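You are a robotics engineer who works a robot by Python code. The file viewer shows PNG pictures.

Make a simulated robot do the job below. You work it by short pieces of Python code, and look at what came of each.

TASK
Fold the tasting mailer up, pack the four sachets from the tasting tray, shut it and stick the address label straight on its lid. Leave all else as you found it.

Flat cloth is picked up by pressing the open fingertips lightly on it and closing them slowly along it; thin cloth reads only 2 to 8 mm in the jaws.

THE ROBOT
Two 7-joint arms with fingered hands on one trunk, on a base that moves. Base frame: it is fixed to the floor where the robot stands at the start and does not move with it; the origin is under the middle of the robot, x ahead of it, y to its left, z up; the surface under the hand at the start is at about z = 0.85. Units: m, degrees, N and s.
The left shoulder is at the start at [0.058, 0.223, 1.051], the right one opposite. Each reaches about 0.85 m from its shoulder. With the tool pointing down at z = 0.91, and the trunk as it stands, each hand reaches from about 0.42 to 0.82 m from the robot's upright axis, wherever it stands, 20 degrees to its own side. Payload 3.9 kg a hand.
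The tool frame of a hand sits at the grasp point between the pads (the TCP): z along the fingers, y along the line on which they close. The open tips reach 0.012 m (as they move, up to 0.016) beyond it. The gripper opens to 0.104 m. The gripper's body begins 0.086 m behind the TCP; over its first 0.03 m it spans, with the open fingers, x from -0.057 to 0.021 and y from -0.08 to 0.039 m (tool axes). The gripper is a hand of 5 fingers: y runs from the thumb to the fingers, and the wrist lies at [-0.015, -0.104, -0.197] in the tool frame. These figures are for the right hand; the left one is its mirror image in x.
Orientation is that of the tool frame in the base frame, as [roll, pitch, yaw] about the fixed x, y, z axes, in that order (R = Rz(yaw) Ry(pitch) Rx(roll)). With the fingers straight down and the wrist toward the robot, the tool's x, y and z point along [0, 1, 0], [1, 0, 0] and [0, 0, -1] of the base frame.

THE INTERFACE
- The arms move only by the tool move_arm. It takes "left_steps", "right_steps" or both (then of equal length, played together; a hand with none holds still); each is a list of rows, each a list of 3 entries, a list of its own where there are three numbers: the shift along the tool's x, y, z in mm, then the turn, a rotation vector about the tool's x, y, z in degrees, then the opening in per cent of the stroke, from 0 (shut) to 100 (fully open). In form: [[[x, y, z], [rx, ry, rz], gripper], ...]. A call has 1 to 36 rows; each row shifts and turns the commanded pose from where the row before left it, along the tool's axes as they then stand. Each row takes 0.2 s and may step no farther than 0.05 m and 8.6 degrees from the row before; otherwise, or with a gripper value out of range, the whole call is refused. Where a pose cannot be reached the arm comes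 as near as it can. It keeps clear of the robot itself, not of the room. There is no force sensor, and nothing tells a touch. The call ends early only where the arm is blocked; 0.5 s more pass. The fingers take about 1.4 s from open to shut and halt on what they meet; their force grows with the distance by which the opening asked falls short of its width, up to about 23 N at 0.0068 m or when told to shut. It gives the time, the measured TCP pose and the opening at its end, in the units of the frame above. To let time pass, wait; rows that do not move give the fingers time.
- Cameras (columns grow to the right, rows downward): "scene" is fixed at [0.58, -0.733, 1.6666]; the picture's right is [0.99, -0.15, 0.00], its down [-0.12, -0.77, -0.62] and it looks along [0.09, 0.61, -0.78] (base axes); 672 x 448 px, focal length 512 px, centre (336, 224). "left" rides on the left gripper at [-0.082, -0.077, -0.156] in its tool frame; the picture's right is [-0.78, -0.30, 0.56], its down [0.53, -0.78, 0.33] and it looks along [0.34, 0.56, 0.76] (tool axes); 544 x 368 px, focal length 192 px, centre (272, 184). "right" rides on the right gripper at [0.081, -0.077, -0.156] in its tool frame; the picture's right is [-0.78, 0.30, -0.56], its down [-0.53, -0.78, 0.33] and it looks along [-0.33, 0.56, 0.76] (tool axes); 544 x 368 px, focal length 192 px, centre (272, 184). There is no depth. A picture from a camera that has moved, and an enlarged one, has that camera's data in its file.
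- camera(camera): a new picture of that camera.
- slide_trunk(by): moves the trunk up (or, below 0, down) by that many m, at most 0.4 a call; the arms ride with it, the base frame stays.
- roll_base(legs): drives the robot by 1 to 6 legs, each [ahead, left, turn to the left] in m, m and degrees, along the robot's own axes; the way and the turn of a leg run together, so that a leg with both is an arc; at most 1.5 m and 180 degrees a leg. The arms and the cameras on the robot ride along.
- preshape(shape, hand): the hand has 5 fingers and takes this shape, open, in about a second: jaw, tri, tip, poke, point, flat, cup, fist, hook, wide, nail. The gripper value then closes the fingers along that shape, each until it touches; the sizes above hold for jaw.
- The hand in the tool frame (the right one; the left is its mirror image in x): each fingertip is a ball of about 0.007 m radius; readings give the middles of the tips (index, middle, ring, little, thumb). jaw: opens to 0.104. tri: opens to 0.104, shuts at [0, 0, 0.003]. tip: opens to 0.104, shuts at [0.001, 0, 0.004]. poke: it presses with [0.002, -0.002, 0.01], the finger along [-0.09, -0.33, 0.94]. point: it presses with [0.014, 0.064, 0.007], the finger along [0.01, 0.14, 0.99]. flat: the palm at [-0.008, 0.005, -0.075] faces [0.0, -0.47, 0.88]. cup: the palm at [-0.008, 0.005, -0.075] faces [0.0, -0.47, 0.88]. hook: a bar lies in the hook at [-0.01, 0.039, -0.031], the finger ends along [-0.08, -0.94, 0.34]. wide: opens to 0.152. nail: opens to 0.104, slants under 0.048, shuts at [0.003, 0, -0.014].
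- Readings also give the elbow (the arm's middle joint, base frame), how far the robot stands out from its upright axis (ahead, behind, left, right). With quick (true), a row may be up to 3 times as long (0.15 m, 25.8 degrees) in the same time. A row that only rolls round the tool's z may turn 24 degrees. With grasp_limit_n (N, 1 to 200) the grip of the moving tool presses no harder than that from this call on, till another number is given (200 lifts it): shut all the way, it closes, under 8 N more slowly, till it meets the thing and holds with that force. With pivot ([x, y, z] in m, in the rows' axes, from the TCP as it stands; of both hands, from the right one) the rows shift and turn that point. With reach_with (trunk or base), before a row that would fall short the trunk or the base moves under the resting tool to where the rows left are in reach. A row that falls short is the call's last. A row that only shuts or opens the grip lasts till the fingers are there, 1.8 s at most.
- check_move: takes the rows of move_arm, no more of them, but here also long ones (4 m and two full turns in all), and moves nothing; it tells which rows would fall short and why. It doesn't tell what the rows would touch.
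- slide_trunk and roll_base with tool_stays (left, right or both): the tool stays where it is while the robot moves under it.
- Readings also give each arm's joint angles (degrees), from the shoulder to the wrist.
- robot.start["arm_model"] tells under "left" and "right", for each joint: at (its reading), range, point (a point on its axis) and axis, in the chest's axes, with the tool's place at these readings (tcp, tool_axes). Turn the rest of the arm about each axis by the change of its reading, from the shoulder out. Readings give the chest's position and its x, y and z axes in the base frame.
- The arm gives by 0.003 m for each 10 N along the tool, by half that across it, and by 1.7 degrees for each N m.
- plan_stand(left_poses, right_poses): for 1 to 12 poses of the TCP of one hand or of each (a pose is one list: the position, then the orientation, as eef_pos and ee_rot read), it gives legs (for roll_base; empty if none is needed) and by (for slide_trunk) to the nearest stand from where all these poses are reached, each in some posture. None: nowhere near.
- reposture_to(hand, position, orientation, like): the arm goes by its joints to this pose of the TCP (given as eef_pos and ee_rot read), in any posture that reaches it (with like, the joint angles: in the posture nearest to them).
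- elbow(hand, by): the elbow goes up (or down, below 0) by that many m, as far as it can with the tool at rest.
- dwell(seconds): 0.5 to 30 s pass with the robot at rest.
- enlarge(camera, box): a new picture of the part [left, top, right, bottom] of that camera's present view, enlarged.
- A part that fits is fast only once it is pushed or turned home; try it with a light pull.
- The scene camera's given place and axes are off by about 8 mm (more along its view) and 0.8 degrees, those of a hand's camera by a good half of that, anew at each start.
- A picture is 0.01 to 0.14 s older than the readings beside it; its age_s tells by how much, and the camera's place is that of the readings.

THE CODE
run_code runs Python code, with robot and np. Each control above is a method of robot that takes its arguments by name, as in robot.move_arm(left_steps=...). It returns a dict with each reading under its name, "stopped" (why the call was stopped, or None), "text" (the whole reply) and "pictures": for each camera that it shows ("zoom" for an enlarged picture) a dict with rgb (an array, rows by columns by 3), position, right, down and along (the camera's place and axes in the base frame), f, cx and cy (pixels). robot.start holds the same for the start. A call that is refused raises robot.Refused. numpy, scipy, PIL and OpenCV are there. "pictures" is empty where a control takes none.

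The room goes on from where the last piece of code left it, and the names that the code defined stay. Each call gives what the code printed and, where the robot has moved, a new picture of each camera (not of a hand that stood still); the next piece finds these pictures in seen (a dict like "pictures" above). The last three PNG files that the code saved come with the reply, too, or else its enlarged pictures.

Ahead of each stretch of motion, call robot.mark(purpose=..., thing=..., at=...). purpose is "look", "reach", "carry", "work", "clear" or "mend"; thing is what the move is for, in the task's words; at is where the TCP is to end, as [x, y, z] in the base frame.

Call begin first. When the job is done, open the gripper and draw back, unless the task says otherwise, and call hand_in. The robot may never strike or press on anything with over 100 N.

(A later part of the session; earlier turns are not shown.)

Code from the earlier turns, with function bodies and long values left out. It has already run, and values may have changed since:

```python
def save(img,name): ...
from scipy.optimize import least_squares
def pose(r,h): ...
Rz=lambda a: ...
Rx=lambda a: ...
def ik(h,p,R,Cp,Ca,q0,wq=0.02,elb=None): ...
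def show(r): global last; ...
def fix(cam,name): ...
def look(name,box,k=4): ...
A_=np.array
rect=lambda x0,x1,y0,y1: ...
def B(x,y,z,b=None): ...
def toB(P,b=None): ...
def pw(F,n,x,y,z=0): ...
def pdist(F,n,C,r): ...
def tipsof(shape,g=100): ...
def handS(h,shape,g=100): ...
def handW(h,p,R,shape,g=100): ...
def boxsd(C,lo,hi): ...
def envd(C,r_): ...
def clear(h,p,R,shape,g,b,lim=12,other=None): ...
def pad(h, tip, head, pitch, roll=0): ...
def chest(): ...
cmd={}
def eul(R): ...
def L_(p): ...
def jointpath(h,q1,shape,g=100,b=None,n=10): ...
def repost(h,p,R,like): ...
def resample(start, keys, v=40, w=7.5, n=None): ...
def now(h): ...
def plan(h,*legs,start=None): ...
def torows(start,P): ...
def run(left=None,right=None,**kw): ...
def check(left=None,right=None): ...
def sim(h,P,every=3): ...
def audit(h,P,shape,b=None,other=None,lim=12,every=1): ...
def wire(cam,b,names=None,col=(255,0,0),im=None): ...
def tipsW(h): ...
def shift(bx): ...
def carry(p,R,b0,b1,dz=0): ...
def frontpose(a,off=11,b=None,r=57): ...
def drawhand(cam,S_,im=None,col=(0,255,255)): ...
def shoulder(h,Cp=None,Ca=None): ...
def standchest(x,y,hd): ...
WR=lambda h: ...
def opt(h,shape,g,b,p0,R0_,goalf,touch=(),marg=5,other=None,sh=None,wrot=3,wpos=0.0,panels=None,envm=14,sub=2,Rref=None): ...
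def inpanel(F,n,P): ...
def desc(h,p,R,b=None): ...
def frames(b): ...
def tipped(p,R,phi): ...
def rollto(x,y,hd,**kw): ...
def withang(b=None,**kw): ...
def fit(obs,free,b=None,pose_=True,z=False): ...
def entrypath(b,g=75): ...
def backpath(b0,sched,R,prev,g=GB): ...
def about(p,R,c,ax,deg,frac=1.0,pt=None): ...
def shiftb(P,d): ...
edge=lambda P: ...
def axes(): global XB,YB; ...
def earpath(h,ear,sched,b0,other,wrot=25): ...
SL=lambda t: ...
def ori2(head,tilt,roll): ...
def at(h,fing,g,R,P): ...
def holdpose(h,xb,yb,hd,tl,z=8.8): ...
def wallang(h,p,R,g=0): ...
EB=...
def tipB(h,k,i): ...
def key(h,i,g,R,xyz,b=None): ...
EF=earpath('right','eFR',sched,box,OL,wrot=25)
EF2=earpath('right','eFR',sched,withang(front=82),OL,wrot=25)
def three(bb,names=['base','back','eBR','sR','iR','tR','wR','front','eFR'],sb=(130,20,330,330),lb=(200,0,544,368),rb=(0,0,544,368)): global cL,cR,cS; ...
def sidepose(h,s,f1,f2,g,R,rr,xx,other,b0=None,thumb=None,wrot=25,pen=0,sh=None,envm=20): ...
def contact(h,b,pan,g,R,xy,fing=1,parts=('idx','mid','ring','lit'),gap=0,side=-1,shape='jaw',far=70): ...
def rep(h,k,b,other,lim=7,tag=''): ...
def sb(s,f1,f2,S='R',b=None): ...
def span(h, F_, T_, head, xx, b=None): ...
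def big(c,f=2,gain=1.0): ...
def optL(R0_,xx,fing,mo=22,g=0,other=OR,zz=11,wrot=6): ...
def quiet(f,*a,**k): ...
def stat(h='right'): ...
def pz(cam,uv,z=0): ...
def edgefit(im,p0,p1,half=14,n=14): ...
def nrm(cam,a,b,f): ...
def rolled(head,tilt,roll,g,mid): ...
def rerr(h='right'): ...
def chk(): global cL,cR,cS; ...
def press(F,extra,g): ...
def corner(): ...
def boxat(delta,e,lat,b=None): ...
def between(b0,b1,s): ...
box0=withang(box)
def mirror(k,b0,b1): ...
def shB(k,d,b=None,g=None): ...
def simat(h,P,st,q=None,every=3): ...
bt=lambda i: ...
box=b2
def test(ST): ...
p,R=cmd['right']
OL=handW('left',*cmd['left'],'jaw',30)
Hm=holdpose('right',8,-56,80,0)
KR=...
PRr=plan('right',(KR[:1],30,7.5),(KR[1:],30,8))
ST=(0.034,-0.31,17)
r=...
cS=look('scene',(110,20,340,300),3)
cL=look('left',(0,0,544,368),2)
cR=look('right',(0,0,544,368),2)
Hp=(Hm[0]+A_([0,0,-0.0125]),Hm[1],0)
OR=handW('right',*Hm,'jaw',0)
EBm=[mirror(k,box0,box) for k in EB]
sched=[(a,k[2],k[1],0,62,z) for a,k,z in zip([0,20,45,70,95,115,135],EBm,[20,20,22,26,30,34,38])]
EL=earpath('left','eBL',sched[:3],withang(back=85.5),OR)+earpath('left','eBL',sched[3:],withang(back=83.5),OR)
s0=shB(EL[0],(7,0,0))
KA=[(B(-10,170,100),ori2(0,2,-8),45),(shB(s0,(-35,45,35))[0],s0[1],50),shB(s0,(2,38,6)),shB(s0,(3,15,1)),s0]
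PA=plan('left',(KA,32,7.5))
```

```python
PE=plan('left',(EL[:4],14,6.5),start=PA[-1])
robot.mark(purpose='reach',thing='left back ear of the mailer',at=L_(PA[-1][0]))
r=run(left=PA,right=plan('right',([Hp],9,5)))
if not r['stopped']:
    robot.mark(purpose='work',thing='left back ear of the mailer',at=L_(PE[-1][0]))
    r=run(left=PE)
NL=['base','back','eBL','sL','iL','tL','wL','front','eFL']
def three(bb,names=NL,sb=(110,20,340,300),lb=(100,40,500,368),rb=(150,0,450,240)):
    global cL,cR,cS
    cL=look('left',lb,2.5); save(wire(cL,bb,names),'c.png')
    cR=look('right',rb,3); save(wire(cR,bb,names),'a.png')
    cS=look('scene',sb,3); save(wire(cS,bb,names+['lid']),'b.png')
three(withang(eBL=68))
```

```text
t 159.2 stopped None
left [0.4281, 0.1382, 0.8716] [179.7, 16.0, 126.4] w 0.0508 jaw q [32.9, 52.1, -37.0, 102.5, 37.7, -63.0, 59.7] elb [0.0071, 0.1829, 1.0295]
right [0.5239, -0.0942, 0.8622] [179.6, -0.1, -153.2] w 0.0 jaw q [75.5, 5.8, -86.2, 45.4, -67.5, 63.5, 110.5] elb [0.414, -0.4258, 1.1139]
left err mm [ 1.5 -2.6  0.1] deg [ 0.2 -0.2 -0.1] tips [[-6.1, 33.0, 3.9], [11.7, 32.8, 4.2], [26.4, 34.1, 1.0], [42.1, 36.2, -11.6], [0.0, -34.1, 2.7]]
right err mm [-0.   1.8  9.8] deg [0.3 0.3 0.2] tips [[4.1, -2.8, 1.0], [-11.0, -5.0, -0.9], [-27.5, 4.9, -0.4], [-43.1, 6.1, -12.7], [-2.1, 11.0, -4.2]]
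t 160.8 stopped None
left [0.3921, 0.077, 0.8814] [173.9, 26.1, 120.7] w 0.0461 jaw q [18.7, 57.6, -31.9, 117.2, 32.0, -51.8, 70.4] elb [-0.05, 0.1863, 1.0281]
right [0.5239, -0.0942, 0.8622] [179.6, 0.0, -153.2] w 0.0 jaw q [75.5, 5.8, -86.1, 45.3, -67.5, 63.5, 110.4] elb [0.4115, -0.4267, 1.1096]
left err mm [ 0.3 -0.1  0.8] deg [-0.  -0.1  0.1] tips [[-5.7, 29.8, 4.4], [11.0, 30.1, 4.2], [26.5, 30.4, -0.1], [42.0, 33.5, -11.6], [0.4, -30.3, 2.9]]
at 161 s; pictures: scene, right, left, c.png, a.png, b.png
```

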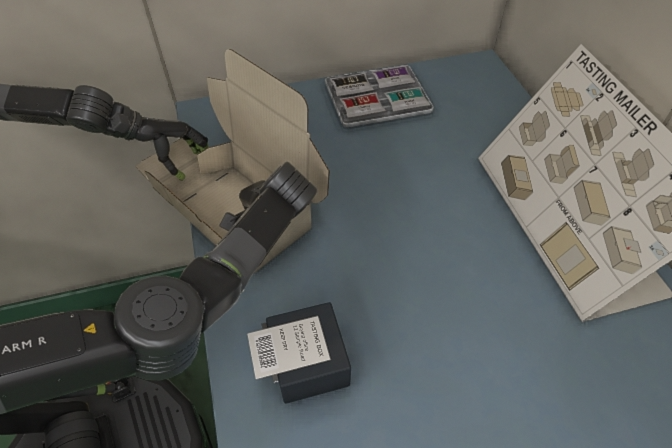

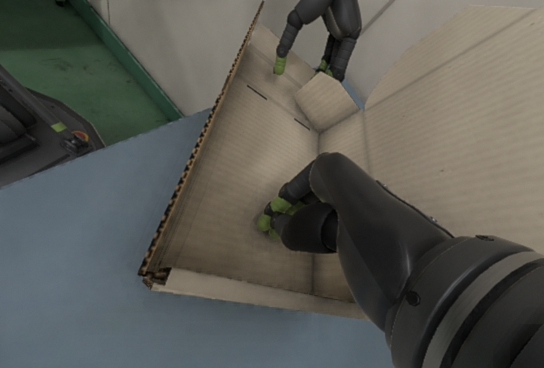

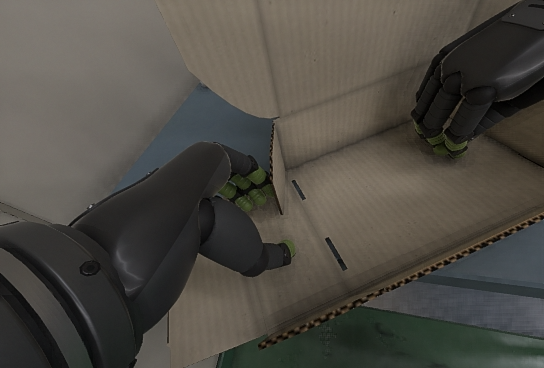

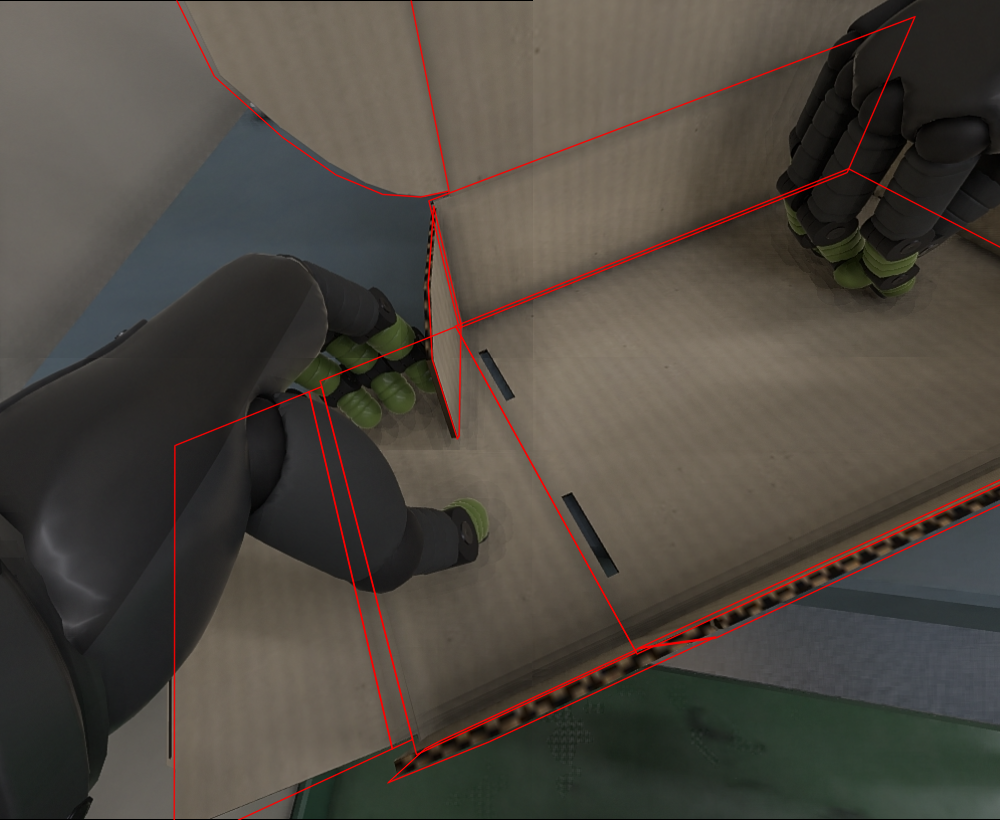

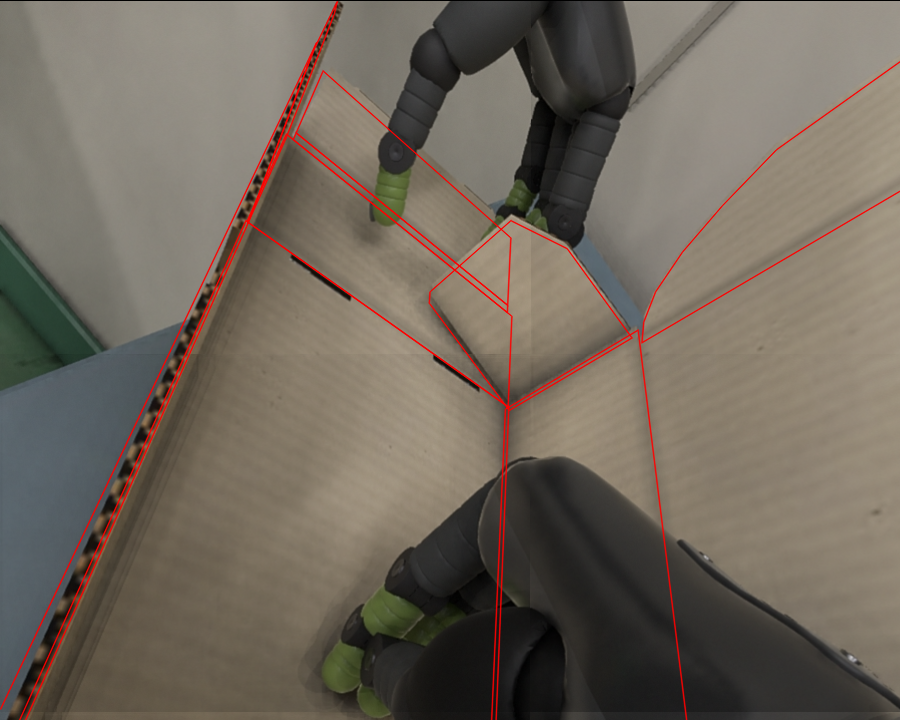

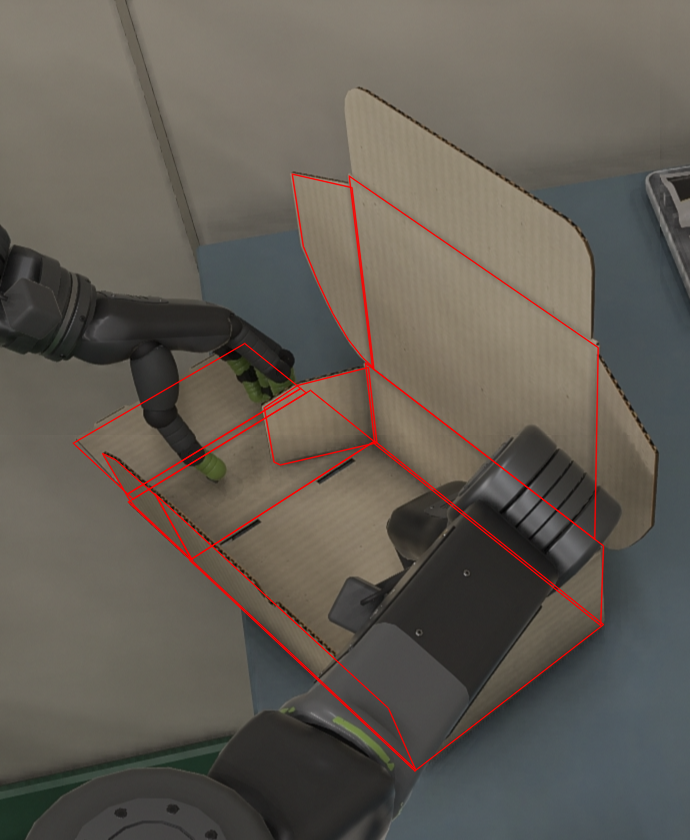

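```python
PE=plan('left',(EL[4:],14,6.5))
robot.mark(purpose='work',thing='left back ear of the mailer',at=L_(PE[-1][0]))
r=run(left=PE)
three(withang(eBL=134))
```

```text
t 162.2 stopped None
left [0.4169, 0.0257, 0.8825] [162.0, 24.1, 100.7] w 0.0848 jaw q [19.8, 53.5, -36.7, 115.7, 28.3, -39.4, 58.3] elb [-0.0387, 0.1762, 1.0122]
right [0.5243, -0.0944, 0.8622] [179.6, 0.0, -153.2] w 0.0 jaw q [75.5, 5.8, -86.2, 45.3, -67.5, 63.4, 110.4] elb [0.4147, -0.4275, 1.1137]
left err mm [-0.9 -2.2  1.1] deg [-0.1 -0.   0.1] tips [[-5.9, 52.7, 4.5], [11.8, 48.6, 4.0], [28.2, 49.3, 0.7], [43.4, 48.3, -15.3], [-0.3, -49.6, 2.5]]
at 162 s; pictures: scene, left, c.png, a.png, b.png
```

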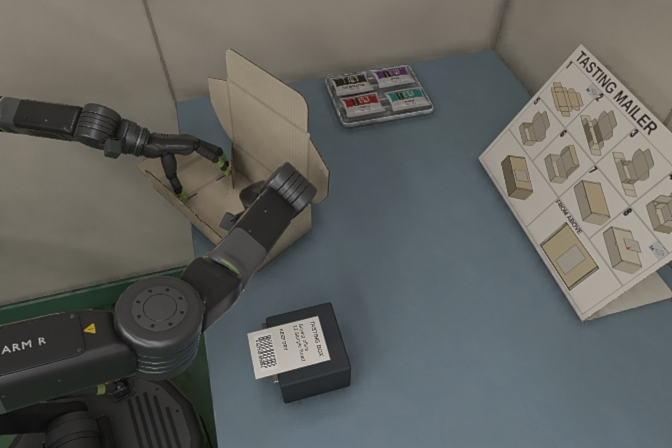

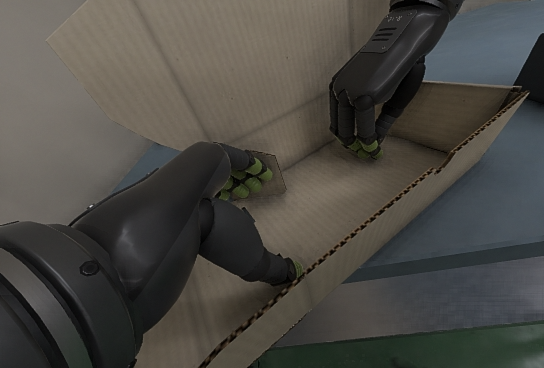

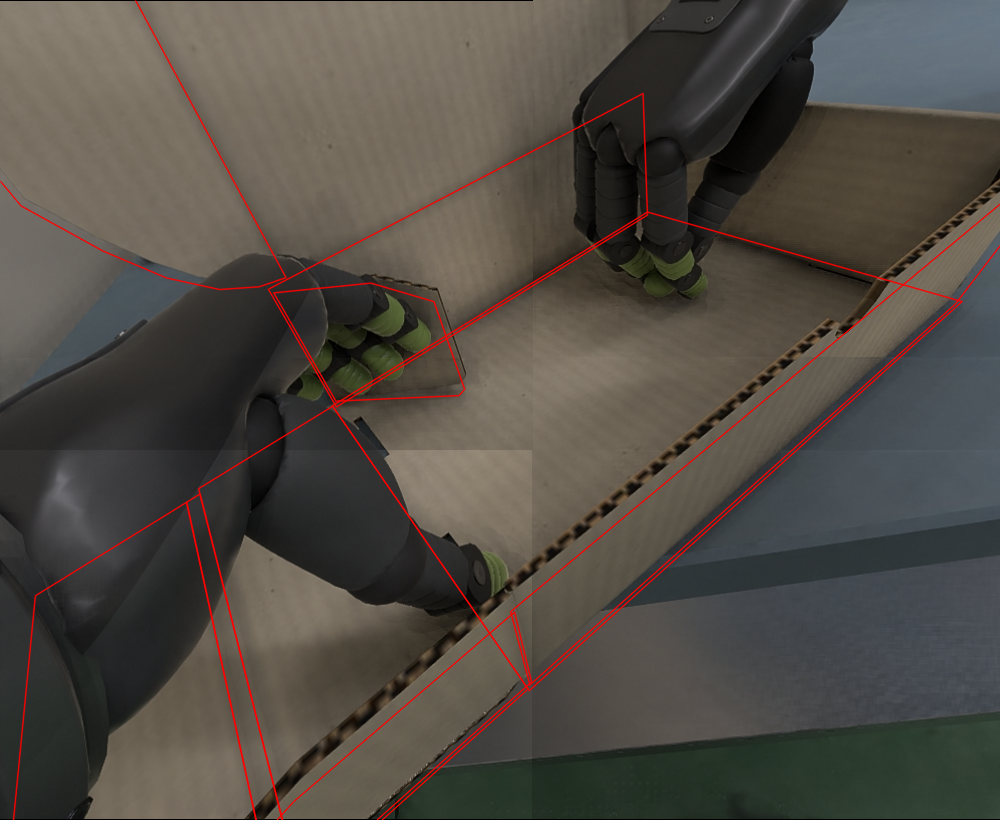

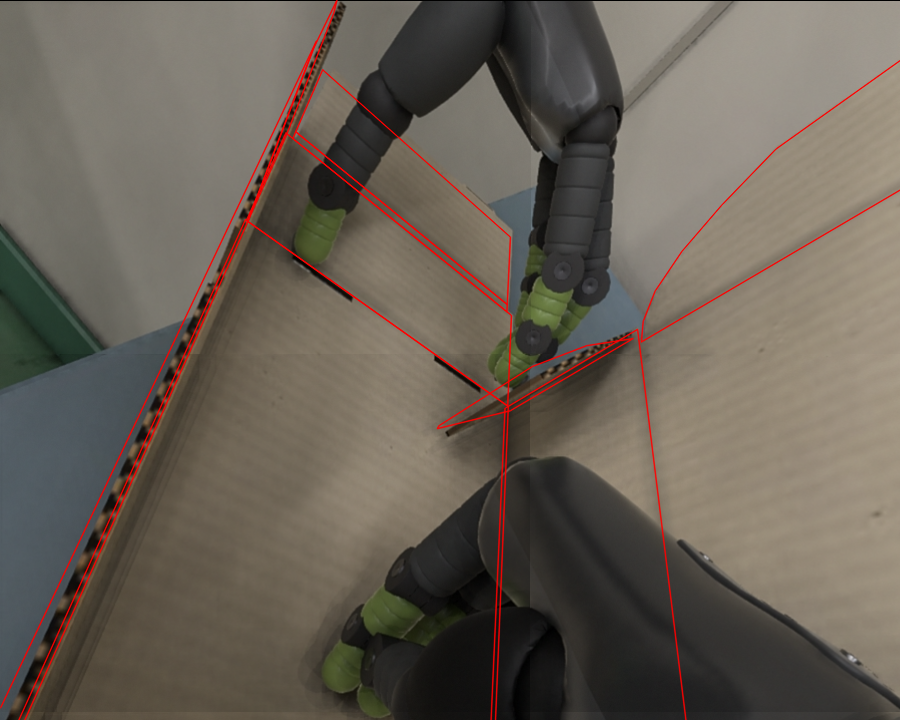

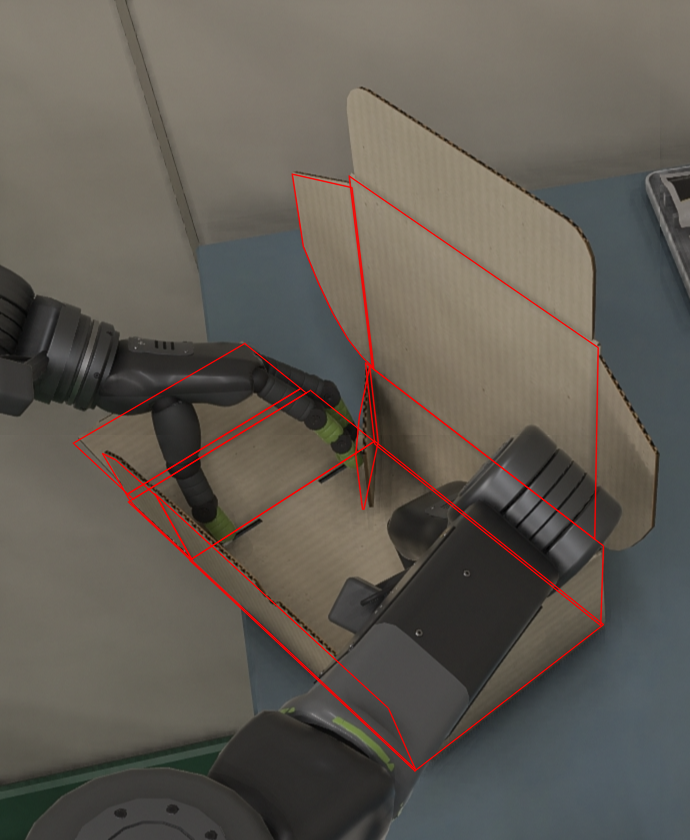

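```python
box=withang(eBL=92,front=86,back=84.6)
OR=handW('right',*pose(last,'right'),'jaw',0)
EFm=[mirror(k,box0,box) for k in EF[:4]+EF2]
sched=[(a,g,k[1],4,62,z) for a,g,k,z in zip([0,20,45,70,95,115,132],[100,100,100,100,95,85,72],EFm,[18,19,20,20,20,20,20])]
EFL=earpath('left','eFL',sched,box,OR)
KA=[key('left',4,90,ori2(-32,12,-20),(-56,150,20)),key('left',4,100,ori2(-30,16,-20),(-60,195,19)),key('left',4,100,ori2(-32,22,-20),(-74,218,17)),key('left',4,100,EFL[0][1],(-99,215,15)),key('left',4,100,EFL[0][1],(-104,192,15))]
PA=plan('left',(KA,28,7.5)); PE=plan('left',(EFL[:4],14,6.5),start=PA[-1])
audit('left',PA[2:],'jaw',box,OR,6); sim('left',PA+PE+plan('left',(EFL[4:],14,6.5),start=PE[-1]),3)
```

```text
0 cost 3.0 axis head -47 pitch 8 z [ 0.39 -0.62 -0.69] x [ 0.7   0.68 -0.22] wrist [0.136 0.103 0.971] 
      eFL:thT 2(-99,182)
20 cost 2.2 axis head -47 pitch 16 z [ 0.33 -0.51 -0.79] x [ 0.69  0.71 -0.18] wrist [0.171 0.11  1.   ] 
      eFL:thT 2(-100,183)
45 cost 0.4 axis head -51 pitch 17 z [ 0.3  -0.52 -0.8 ] x [ 0.73  0.66 -0.15] wrist [0.204 0.122 1.006] 
      eFL:thT 0(-101,182) | eBL:midT 7(164,174)
70 cost 0.4 axis head -59 pitch 20 z [ 0.19 -0.53 -0.83] x [ 0.81  0.56 -0.18] wrist [0.248 0.136 1.013] 
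      eFL:thT 0(-101,182)
95 cost 0.0 axis head -66 pitch 21 z [ 0.12 -0.54 -0.83] x [ 0.87  0.46 -0.17] wrist [0.28  0.134 1.014] 
      eFL:thT 0(-101,182)
115 cost 0.0 axis head -72 pitch 21 z [ 0.06 -0.55 -0.84] x [ 0.91  0.37 -0.17] wrist [0.298 0.128 1.011] 
      eFL:thT 0(-101,182) | HANDS idxT-mid1 35
132 cost 0.2 axis head -75 pitch 19 z [ 0.03 -0.58 -0.82] x [ 0.93  0.31 -0.19] wrist [0.3   0.123 1.001] 
      eFL:thT 0(-101,183) | HANDS idxT-idx1 33
0 eBL:idxT 5(127,165)
0 [ 26.  58. -41. 114.  41. -39.  48.] 0.0 elb [-0.03  0.2   1.04] wr [0.25 0.09 1.03]
3 [ 12.  71. -34. 118.  39. -24.  52.] 0.0 elb [-0.09  0.21  1.09] wr [0.19 0.14 1.03]
6 [-22.  63.  -5. 121.  19.  -5.  50.] 0.0 elb [-0.16  0.17  1.05] wr [0.13 0.13 0.99]
9 [-19.  56.  -8. 122.  14.  -2.  45.] 0.0 elb [-0.16  0.15  1.01] wr [0.13 0.1  0.97]
12 [  2.  64. -25. 119.  22. -12.  45.] 0.0 elb [-0.11  0.19  1.05] wr [0.18 0.11 1.  ]
15 [ 35.  69. -59. 111.  38.  -6.  37.] 0.0 elb [-0.05  0.22  1.09] wr [0.23 0.13 1.01]
18 [  76.   63. -105.  103.   40.    6.   46.] 0.0 elb [0.02 0.23 1.15] wr [0.28 0.13 1.01]
21 [  82.   57. -115.   99.   35.   16.   50.] 0.0 elb [0.06 0.22 1.16] wr [0.3  0.12 1.  ]
at 162 s; pictures: none, as the robot has not moved
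```

```python
robot.mark(purpose='reach',thing='left front ear of the mailer',at=L_(PA[-1][0]))
r=run(left=PA)
if not r['stopped']:
    robot.mark(purpose='work',thing='left front ear of the mailer',at=L_(PE[-1][0]))
    r=run(left=PE)
three(withang(eFL=68))
```

```text
t 165.2 stopped None
left [0.3295, 0.042, 0.9111] [134.6, 12.7, 80.8] w 0.0976 jaw q [-22.3, 55.9, -5.7, 122.3, 3.9, -0.3, 55.0] elb [-0.1707, 0.1497, 1.0217]
right [0.5243, -0.0945, 0.8622] [179.6, 0.2, -153.3] w 0.0 jaw q [75.5, 5.8, -86.1, 45.3, -67.5, 63.4, 110.3] elb [0.4149, -0.4256, 1.1119]
left err mm [ 1.1 -1.   0.6] deg [ 0.  -0.1 -0.2] tips [[-5.8, 56.9, 3.0], [10.9, 58.8, 3.8], [28.8, 59.5, -0.5], [42.3, 53.5, -16.9], [-0.3, -59.6, 1.0]]
t 168.1 stopped None
left [0.4225, 0.0387, 0.9098] [147.2, 10.1, 71.3] w 0.0971 jaw q [55.9, 68.7, -81.6, 107.7, 25.4, -0.8, 55.2] elb [-0.0184, 0.2279, 1.1197]
right [0.5243, -0.0943, 0.8621] [179.6, 0.1, -153.3] w 0.0 jaw q [75.6, 5.9, -86.2, 45.5, -67.5, 63.5, 110.5] elb [0.4144, -0.4292, 1.115]
left err mm [ 1.2 -3.6  1.2] deg [ 0.1 -0.  -0.2] tips [[-5.8, 56.9, 3.0], [10.9, 58.8, 3.8], [28.8, 59.5, -0.5], [42.4, 54.5, -17.3], [0.6, -58.7, 3.0]]
at 171 s; pictures: scene, left, c.png, a.png, b.png
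```

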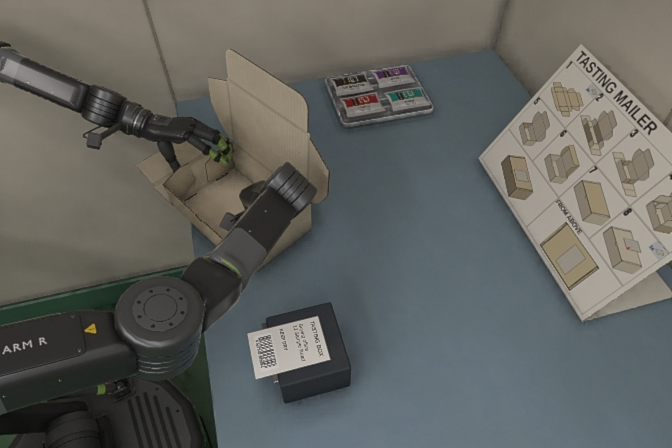

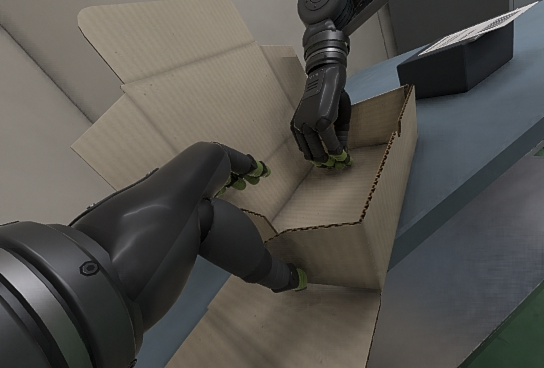

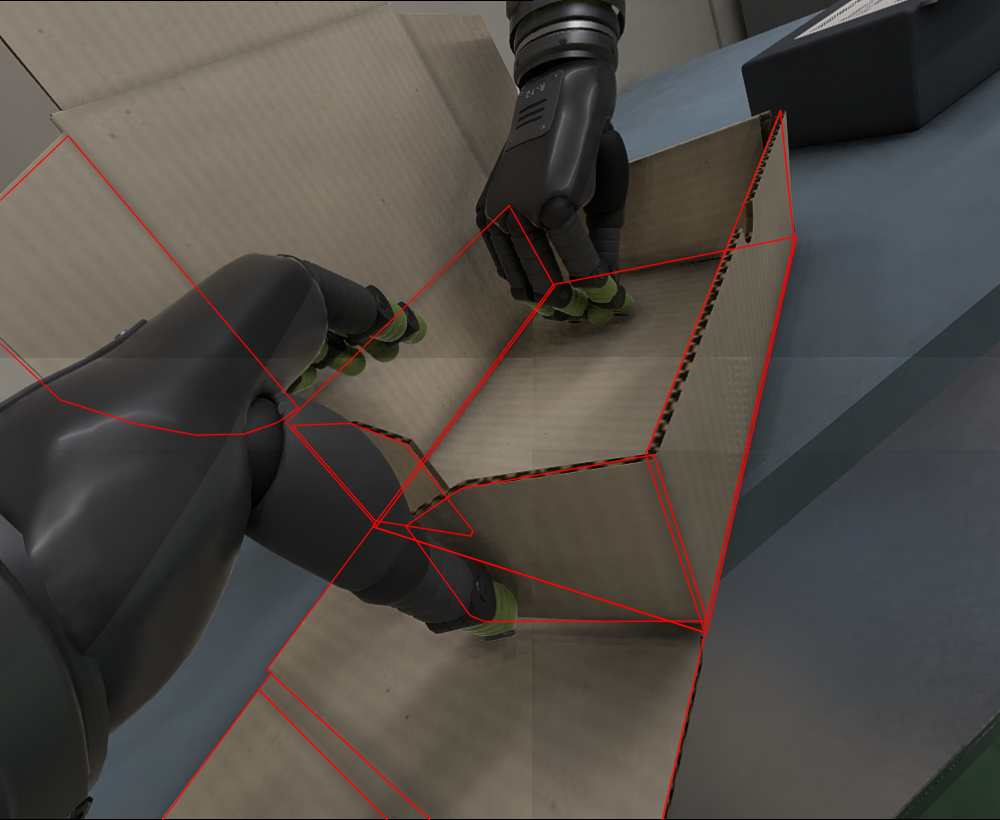

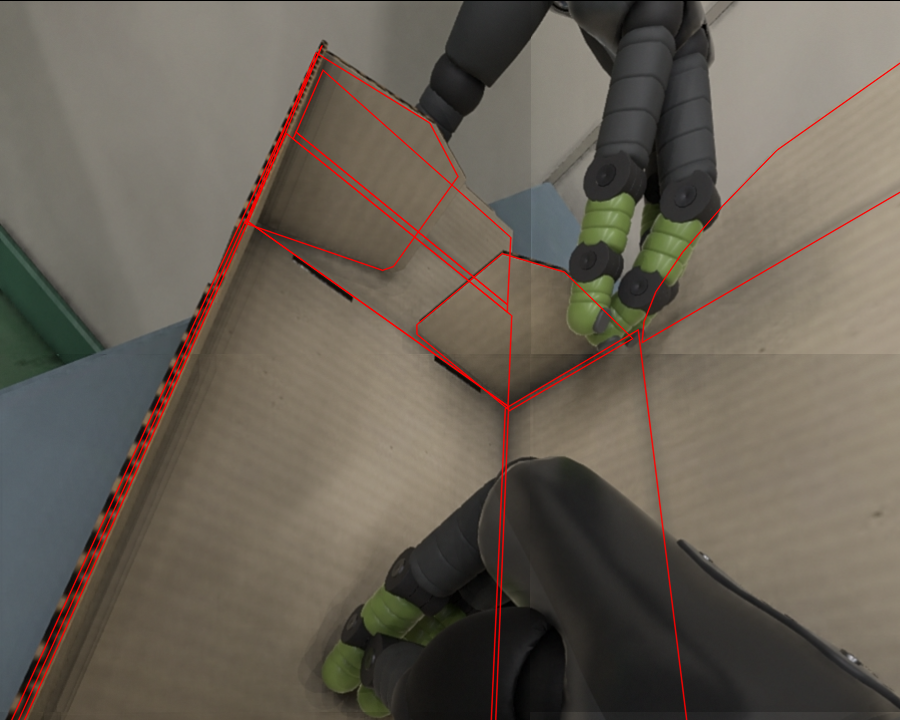

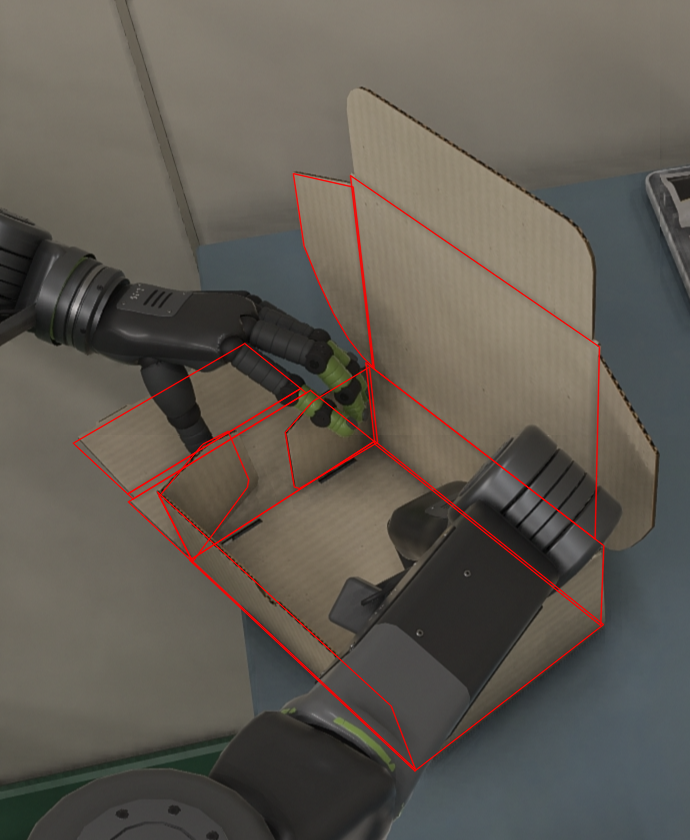

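```python
PE=plan('left',(EFL[4:],14,6.5))
robot.mark(purpose='work',thing='left front ear of the mailer',at=L_(PE[-1][0]))
r=run(left=PE)
three(withang(eFL=133,front=85))
```

```text
t 172.1 stopped None
left [0.4419, -0.0182, 0.9001] [146.1, 10.6, 55.2] w 0.0863 jaw q [77.1, 58.3, -107.6, 98.8, 23.1, 14.1, 60.0] elb [0.0559, 0.2195, 1.1484]
right [0.5243, -0.0943, 0.8621] [179.6, 0.0, -153.2] w 0.0 jaw q [75.6, 5.9, -86.2, 45.5, -67.5, 63.5, 110.5] elb [0.4144, -0.4292, 1.115]
left err mm [ 0.8 -0.6  0.3] deg [ 0.1 -0.3 -0. ] tips [[-5.8, 45.9, 5.6], [11.2, 50.5, 4.7], [28.0, 48.3, -0.7], [42.7, 49.1, -14.5], [1.2, -42.5, 3.6]]
at 173 s; pictures: scene, left, c.png, a.png, b.png
```

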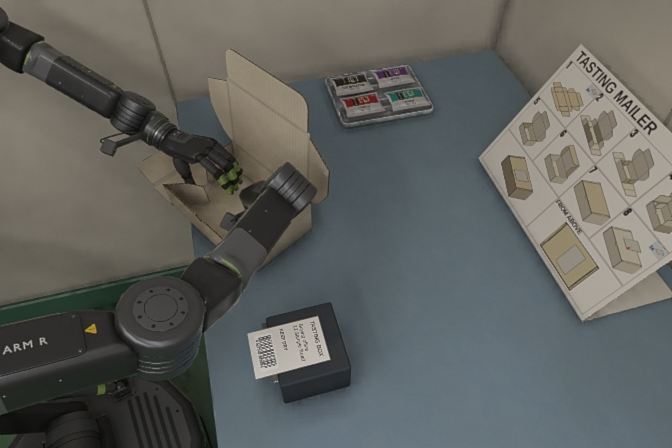

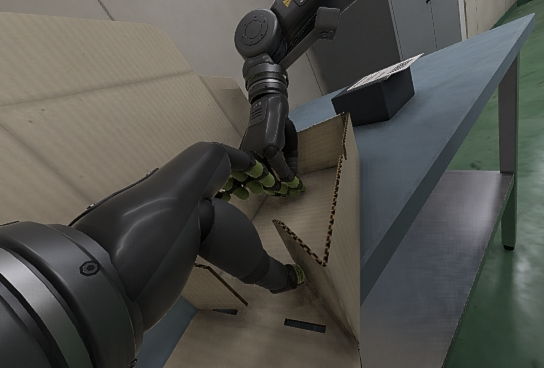

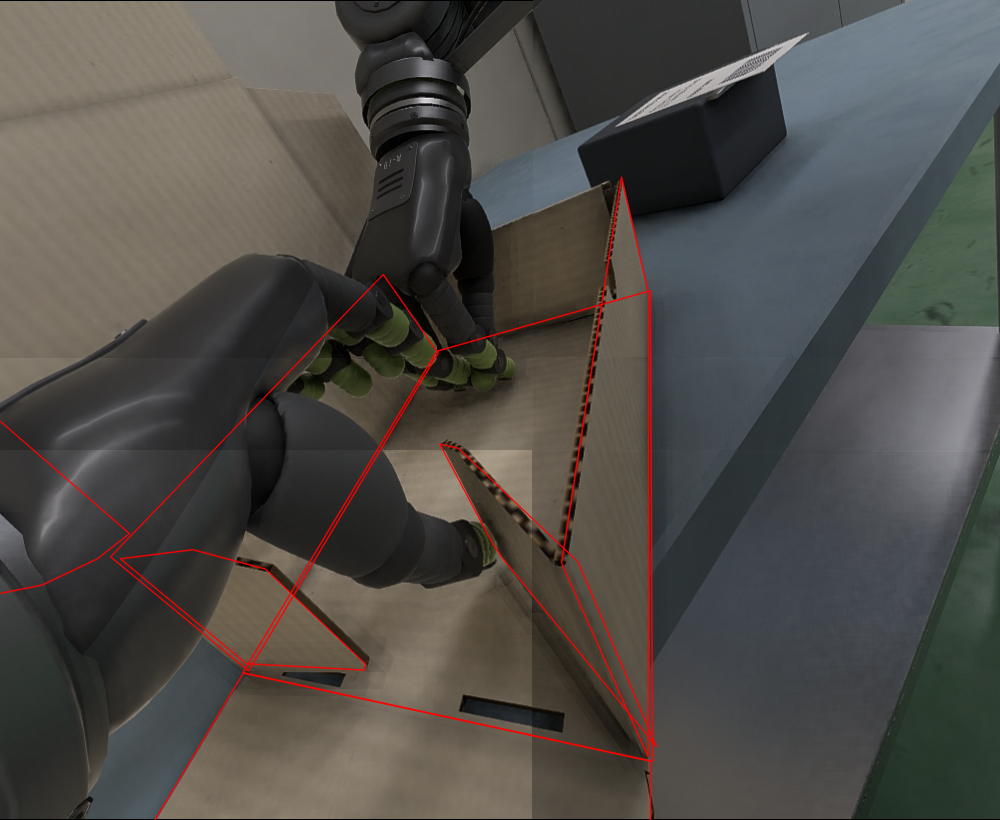

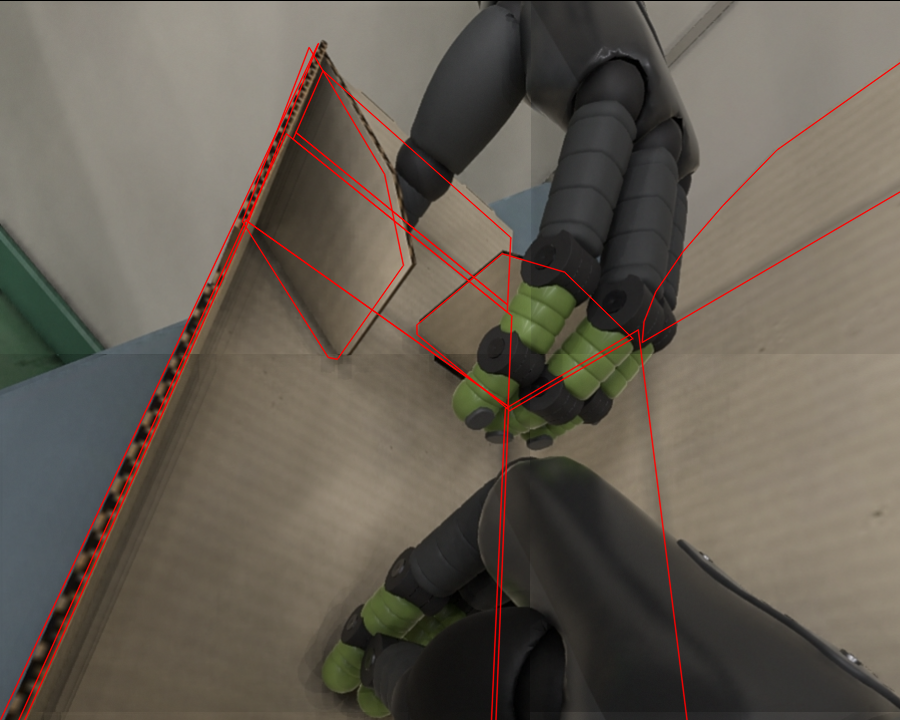

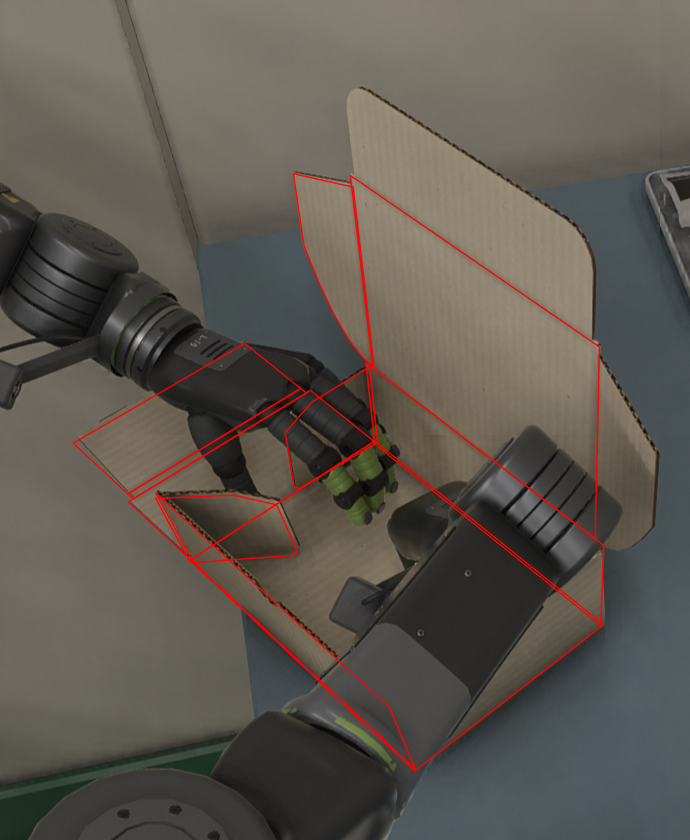

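```python
box=withang(eFL=88,front=86)
KA=[key('left',4,78,ori2(-68,32,-8),(-20,115,24)),key('left',4,82,ori2(-60,38,-6),(-24,165,31)),key('left',4,70,ori2(-52,48,0),(-70,250,24)),key('left',1,70,ori2(-48,62,0),(-92,262,45)),key('left',1,85,ori2(-50,72,0),(-106,272,-8)),key('left',1,85,ori2(-50,72,0),(-90,263,-33)),key('left',1,85,ori2(-50,72,0),(-56,245,-33))]
PA=plan('left',(KA,35,7.5))
SL=[]
for s,f1,f2,g,R,xy in [(0,0,0,85,ori2(-50,72,0),(-54,245)),(12,9,7,80,ori2(-52,70,0),(-50,246)),(25,11,9,60,ori2(-55,66,0),(-44,247)),(40,11,9,50,ori2(-60,62,0),(-34,249)),(65,11,9,50,ori2(-70,52,0),(-22,252)),(90,11,9,60,ori2(-80,46,0),(-15,255))]:
    bb=sb(s,f1,f2,'L'); k=contact('left',bb,'iL',g,R,xy); rep('left',k,bb,OR,tag=s); SL.append(k)
audit('left',PA[1:],'jaw',box,OR,7)
def spanr(h,F_,T_,head,xx,roll):
    def f(x):
        k=key(h,1,x[0],ori2(head,x[1],roll),(xx,*F_)); return tipB(h,k,4)[1:]-A_(T_)
    s=least_squares(f,[50,10]); return key(h,1,float(s.x[0]),ori2(head,s.x[1],roll),(xx,*F_)),s.x
RL=[]
for ph,F_,T_,xx,ro in [(50,(88,119),(140,68),-16,0),(80,(70,96),(132,58),-18,0),(110,(64,67),(132,52),-22,-3),(130,(66,46),(131.5,42),-27,-8),(148,(76,28),(131.5,28),-32,-13),(162,(89,18),(131.5,20),-35,-16),(180,(109,13.5),(130.5,16),-36,-16)]:
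    k,x=spanr('left',F_,T_,-87,xx,ro); rep('left',k,sb(90,ph*0.5,ph*0.5,'L'),OR,tag=(ph,x.round().tolist())); RL.append(k)
PS=plan('left',(SL,20,7),start=PA[-1]); PO=plan('left',(RL,13,6.5),start=PS[-1]); print(len(PA),len(PS),len(PO))
sim('left',PA+PS+PO,4)
```

```text
0 mid [-54. 245. -35.] th [ -84.  264. -131.] wr [0.06 0.17 0.73] d 0.54 | iL:mid1 -0(-80,276)
12 mid [-50. 248.  19.] th [-80. 269. -71.] wr [0.07 0.18 0.8 ] d 0.50 | iL:mid1 -0(-73,285)
25 mid [-44. 238.  52.] th [-71. 259. -14.] wr [0.08 0.19 0.86] d 0.46 | iL:idx1 -0(-77,276)
40 mid [-34. 220.  83.] th [-59. 242.  29.] wr [0.11 0.2  0.91] d 0.44 | iL:idx2 -0(-55,258)
65 mid [-22. 174. 119.] th [-46. 208.  72.] wr [0.16 0.21 0.99] d 0.42 | iL:idxT -0(-39,251)
90 mid [-15. 115. 132.] th [-35. 165.  80.] wr [0.23 0.2  1.02] d 0.43 | iL:idxT -0(-32,255)
4 iL:thT 7(-81,257)
10 iL:mid1 -1(-82,276)
(50, [60.0, 46.0]) mid [-16.  88. 119.] th [-30. 140.  68.] wr [0.27 0.2  1.01] d 0.46 | iL:idxT -1(-33,254)
(80, [59.0, 33.0]) mid [-18.  70.  96.] th [-32. 132.  58.] wr [0.29 0.17 1.04] d 0.44 | eFL:thT 0(-137,174) | sL:thT 0(-32,182) | iL:idxT -3(-35,256)
(110, [57.0, 15.0]) mid [-22.  64.  67.] th [-37. 132.  52.] wr [0.32 0.14 1.08] d 0.44 | eFL:thT 1(-131,168) | sL:thT 0(-37,176) | iL:midT -3(-22,261)
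(130, [53.0, 7.0]) mid [-27.  66.  46.] th [-42. 131.  42.] wr [0.34 0.13 1.08] d 0.45 | eFL:thT 0(-121,163) | sL:thT -0(-42,166) | iL:midT -2(-27,267)
(148, [44.0, 5.0]) mid [-32.  76.  28.] th [-46. 132.  28.] wr [0.35 0.13 1.06] d 0.47 | eFL:thT 0(-108,158) | sL:thT -0(-46,152) | iL:ringT -2(-15,270)
(162, [33.0, 5.0]) mid [-35.  89.  18.] th [-48. 131.  20.] wr [0.36 0.14 1.05] d 0.48 | eFL:thT 0(-100,156) | sL:thT -0(-48,144) | tL:palm -0(16,218) | iL:ringT -3(-18,273)
(180, [14.0, 9.0]) mid [-36. 109.  13.] th [-47. 130.  16.] wr [0.34 0.16 1.04] d 0.48 | base:ringT 4(-19,110) | eFL:thT -1(-96,156) | eBL:lit1 -2(144,192) | sL:palm -5(15,212) | tL:lit1 -9(19,207) | iL:lit1 -8(18,210) | table:ringT 7
12 13 12
0 [  77.   63. -107.  101.   23.   11.   58.] 0.0 elb [0.03 0.23 1.15] wr [0.28 0.14 1.01]
4 [ 29.  85. -71. 114.  67.  30.  -1.] 0.0 elb [-0.11  0.23  1.16] wr [0.12 0.17 0.97]
8 [ 12.  73. -82.  93.  60.  77.  -8.] 0.0 elb [-0.11  0.21  1.09] wr [0.01 0.16 0.81]
12 [ 18.  60. -82.  73.  56.  81.   1.] 0.0 elb [-0.07  0.19  1.02] wr [0.06 0.18 0.75]
16 [ 23.  74. -81.  93.  56.  68.   2.] 0.0 elb [-0.09  0.22  1.1 ] wr [0.08 0.19 0.85]
20 [ 36.  82. -77. 103.  42.  46.  21.] 0.0 elb [-0.1   0.23  1.15] wr [0.14 0.21 0.95]
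24 [ 58.  75. -83. 101.   7.  35.  60.] 0.0 elb [-0.05  0.23  1.14] wr [0.23 0.2  1.02]
28 [ 72.  66. -95.  98. -12.  33.  78.] 0.0 elb [0.01 0.23 1.15] wr [0.28 0.18 1.03]
32 [  99.   55. -124.   98.  -36.   30.  115.] 0.0 elb [0.07 0.22 1.22] wr [0.33 0.13 1.08]
36 [  92.   54. -122.   89.  -29.   40.  112.] 0.0 elb [0.08 0.22 1.19] wr [0.34 0.16 1.04]
at 173 s; pictures: none, as the robot has not moved
```

```python
KA[2]=key('left',4,70,ori2(-52,48,0),(-70,250,30)); KA[3]=key('left',1,70,ori2(-48,62,0),(-98,264,48))
KA[-2]=key('left',1,85,ori2(-50,72,0),(-92,264,-37)); KA[-1]=key('left',1,85,ori2(-50,72,0),(-60,248,-39))
SL[0]=contact('left',box,'iL',85,ori2(-50,72,0),(-58,247))
PA=plan('left',(KA,35,7.5)); PS=plan('left',(SL,20,7),start=PA[-1]); audit('left',PA[1:],'jaw',box,OR,7)
robot.mark(purpose='reach',thing='left side flap of the mailer',at=L_(PA[-1][0]))
r=run(left=PA)
cS=look('scene',(110,20,340,300),3); save(wire(cS,box,NL),'d.png')
ok=(not r['stopped']) and np.abs(pose(r,'left')[0]-cmd['left'][0]).max()<0.005
if ok:
    robot.mark(purpose='work',thing='left side wall of the mailer',at=L_(PS[-1][0]))
    r=run(left=PS)
three(sb(90,11,9,'L'))
```

```text
11 iL:mid1 6(-86,279)
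t 176.3 stopped None
left [0.2668, 0.1028, 0.7682] [107.9, -0.1, 76.7] w 0.0893 jaw q [14.8, 55.9, -79.5, 68.2, 54.8, 83.1, 1.7] elb [-0.0658, 0.1707, 1.0044]
right [0.5243, -0.0945, 0.8622] [179.6, 0.1, -153.2] w 0.0 jaw q [75.7, 6.0, -86.2, 45.6, -67.5, 63.4, 110.6] elb [0.4144, -0.4292, 1.115]
left err mm [-0.3 -2.   1.8] deg [ 0.1 -0.1  0.1] tips [[-6.4, 51.4, 4.3], [11.2, 50.5, 4.7], [28.1, 51.0, 0.3], [41.7, 51.5, -16.4], [0.3, -51.9, 3.4]]
t 179.7 stopped None
left [0.3778, 0.0401, 0.9615] [133.8, -0.1, 46.9] w 0.0627 jaw q [54.7, 74.3, -78.7, 101.8, 5.0, 34.4, 61.7] elb [-0.0465, 0.2325, 1.1408]
right [0.5243, -0.0945, 0.8621] [179.8, 0.1, -153.2] w 0.0 jaw q [75.6, 5.9, -86.2, 45.4, -67.5, 63.5, 110.4] elb [0.4144, -0.4292, 1.115]
left err mm [ 1.7 -2.3  1.3] deg [-0.1 -0.2  0.3] tips [[-5.9, 40.7, 3.6], [11.1, 38.3, 4.0], [26.5, 39.2, 0.7], [43.3, 40.7, -11.9], [-0.6, -39.1, 2.9]]
at 180 s; pictures: scene, left, c.png, a.png, b.png
```

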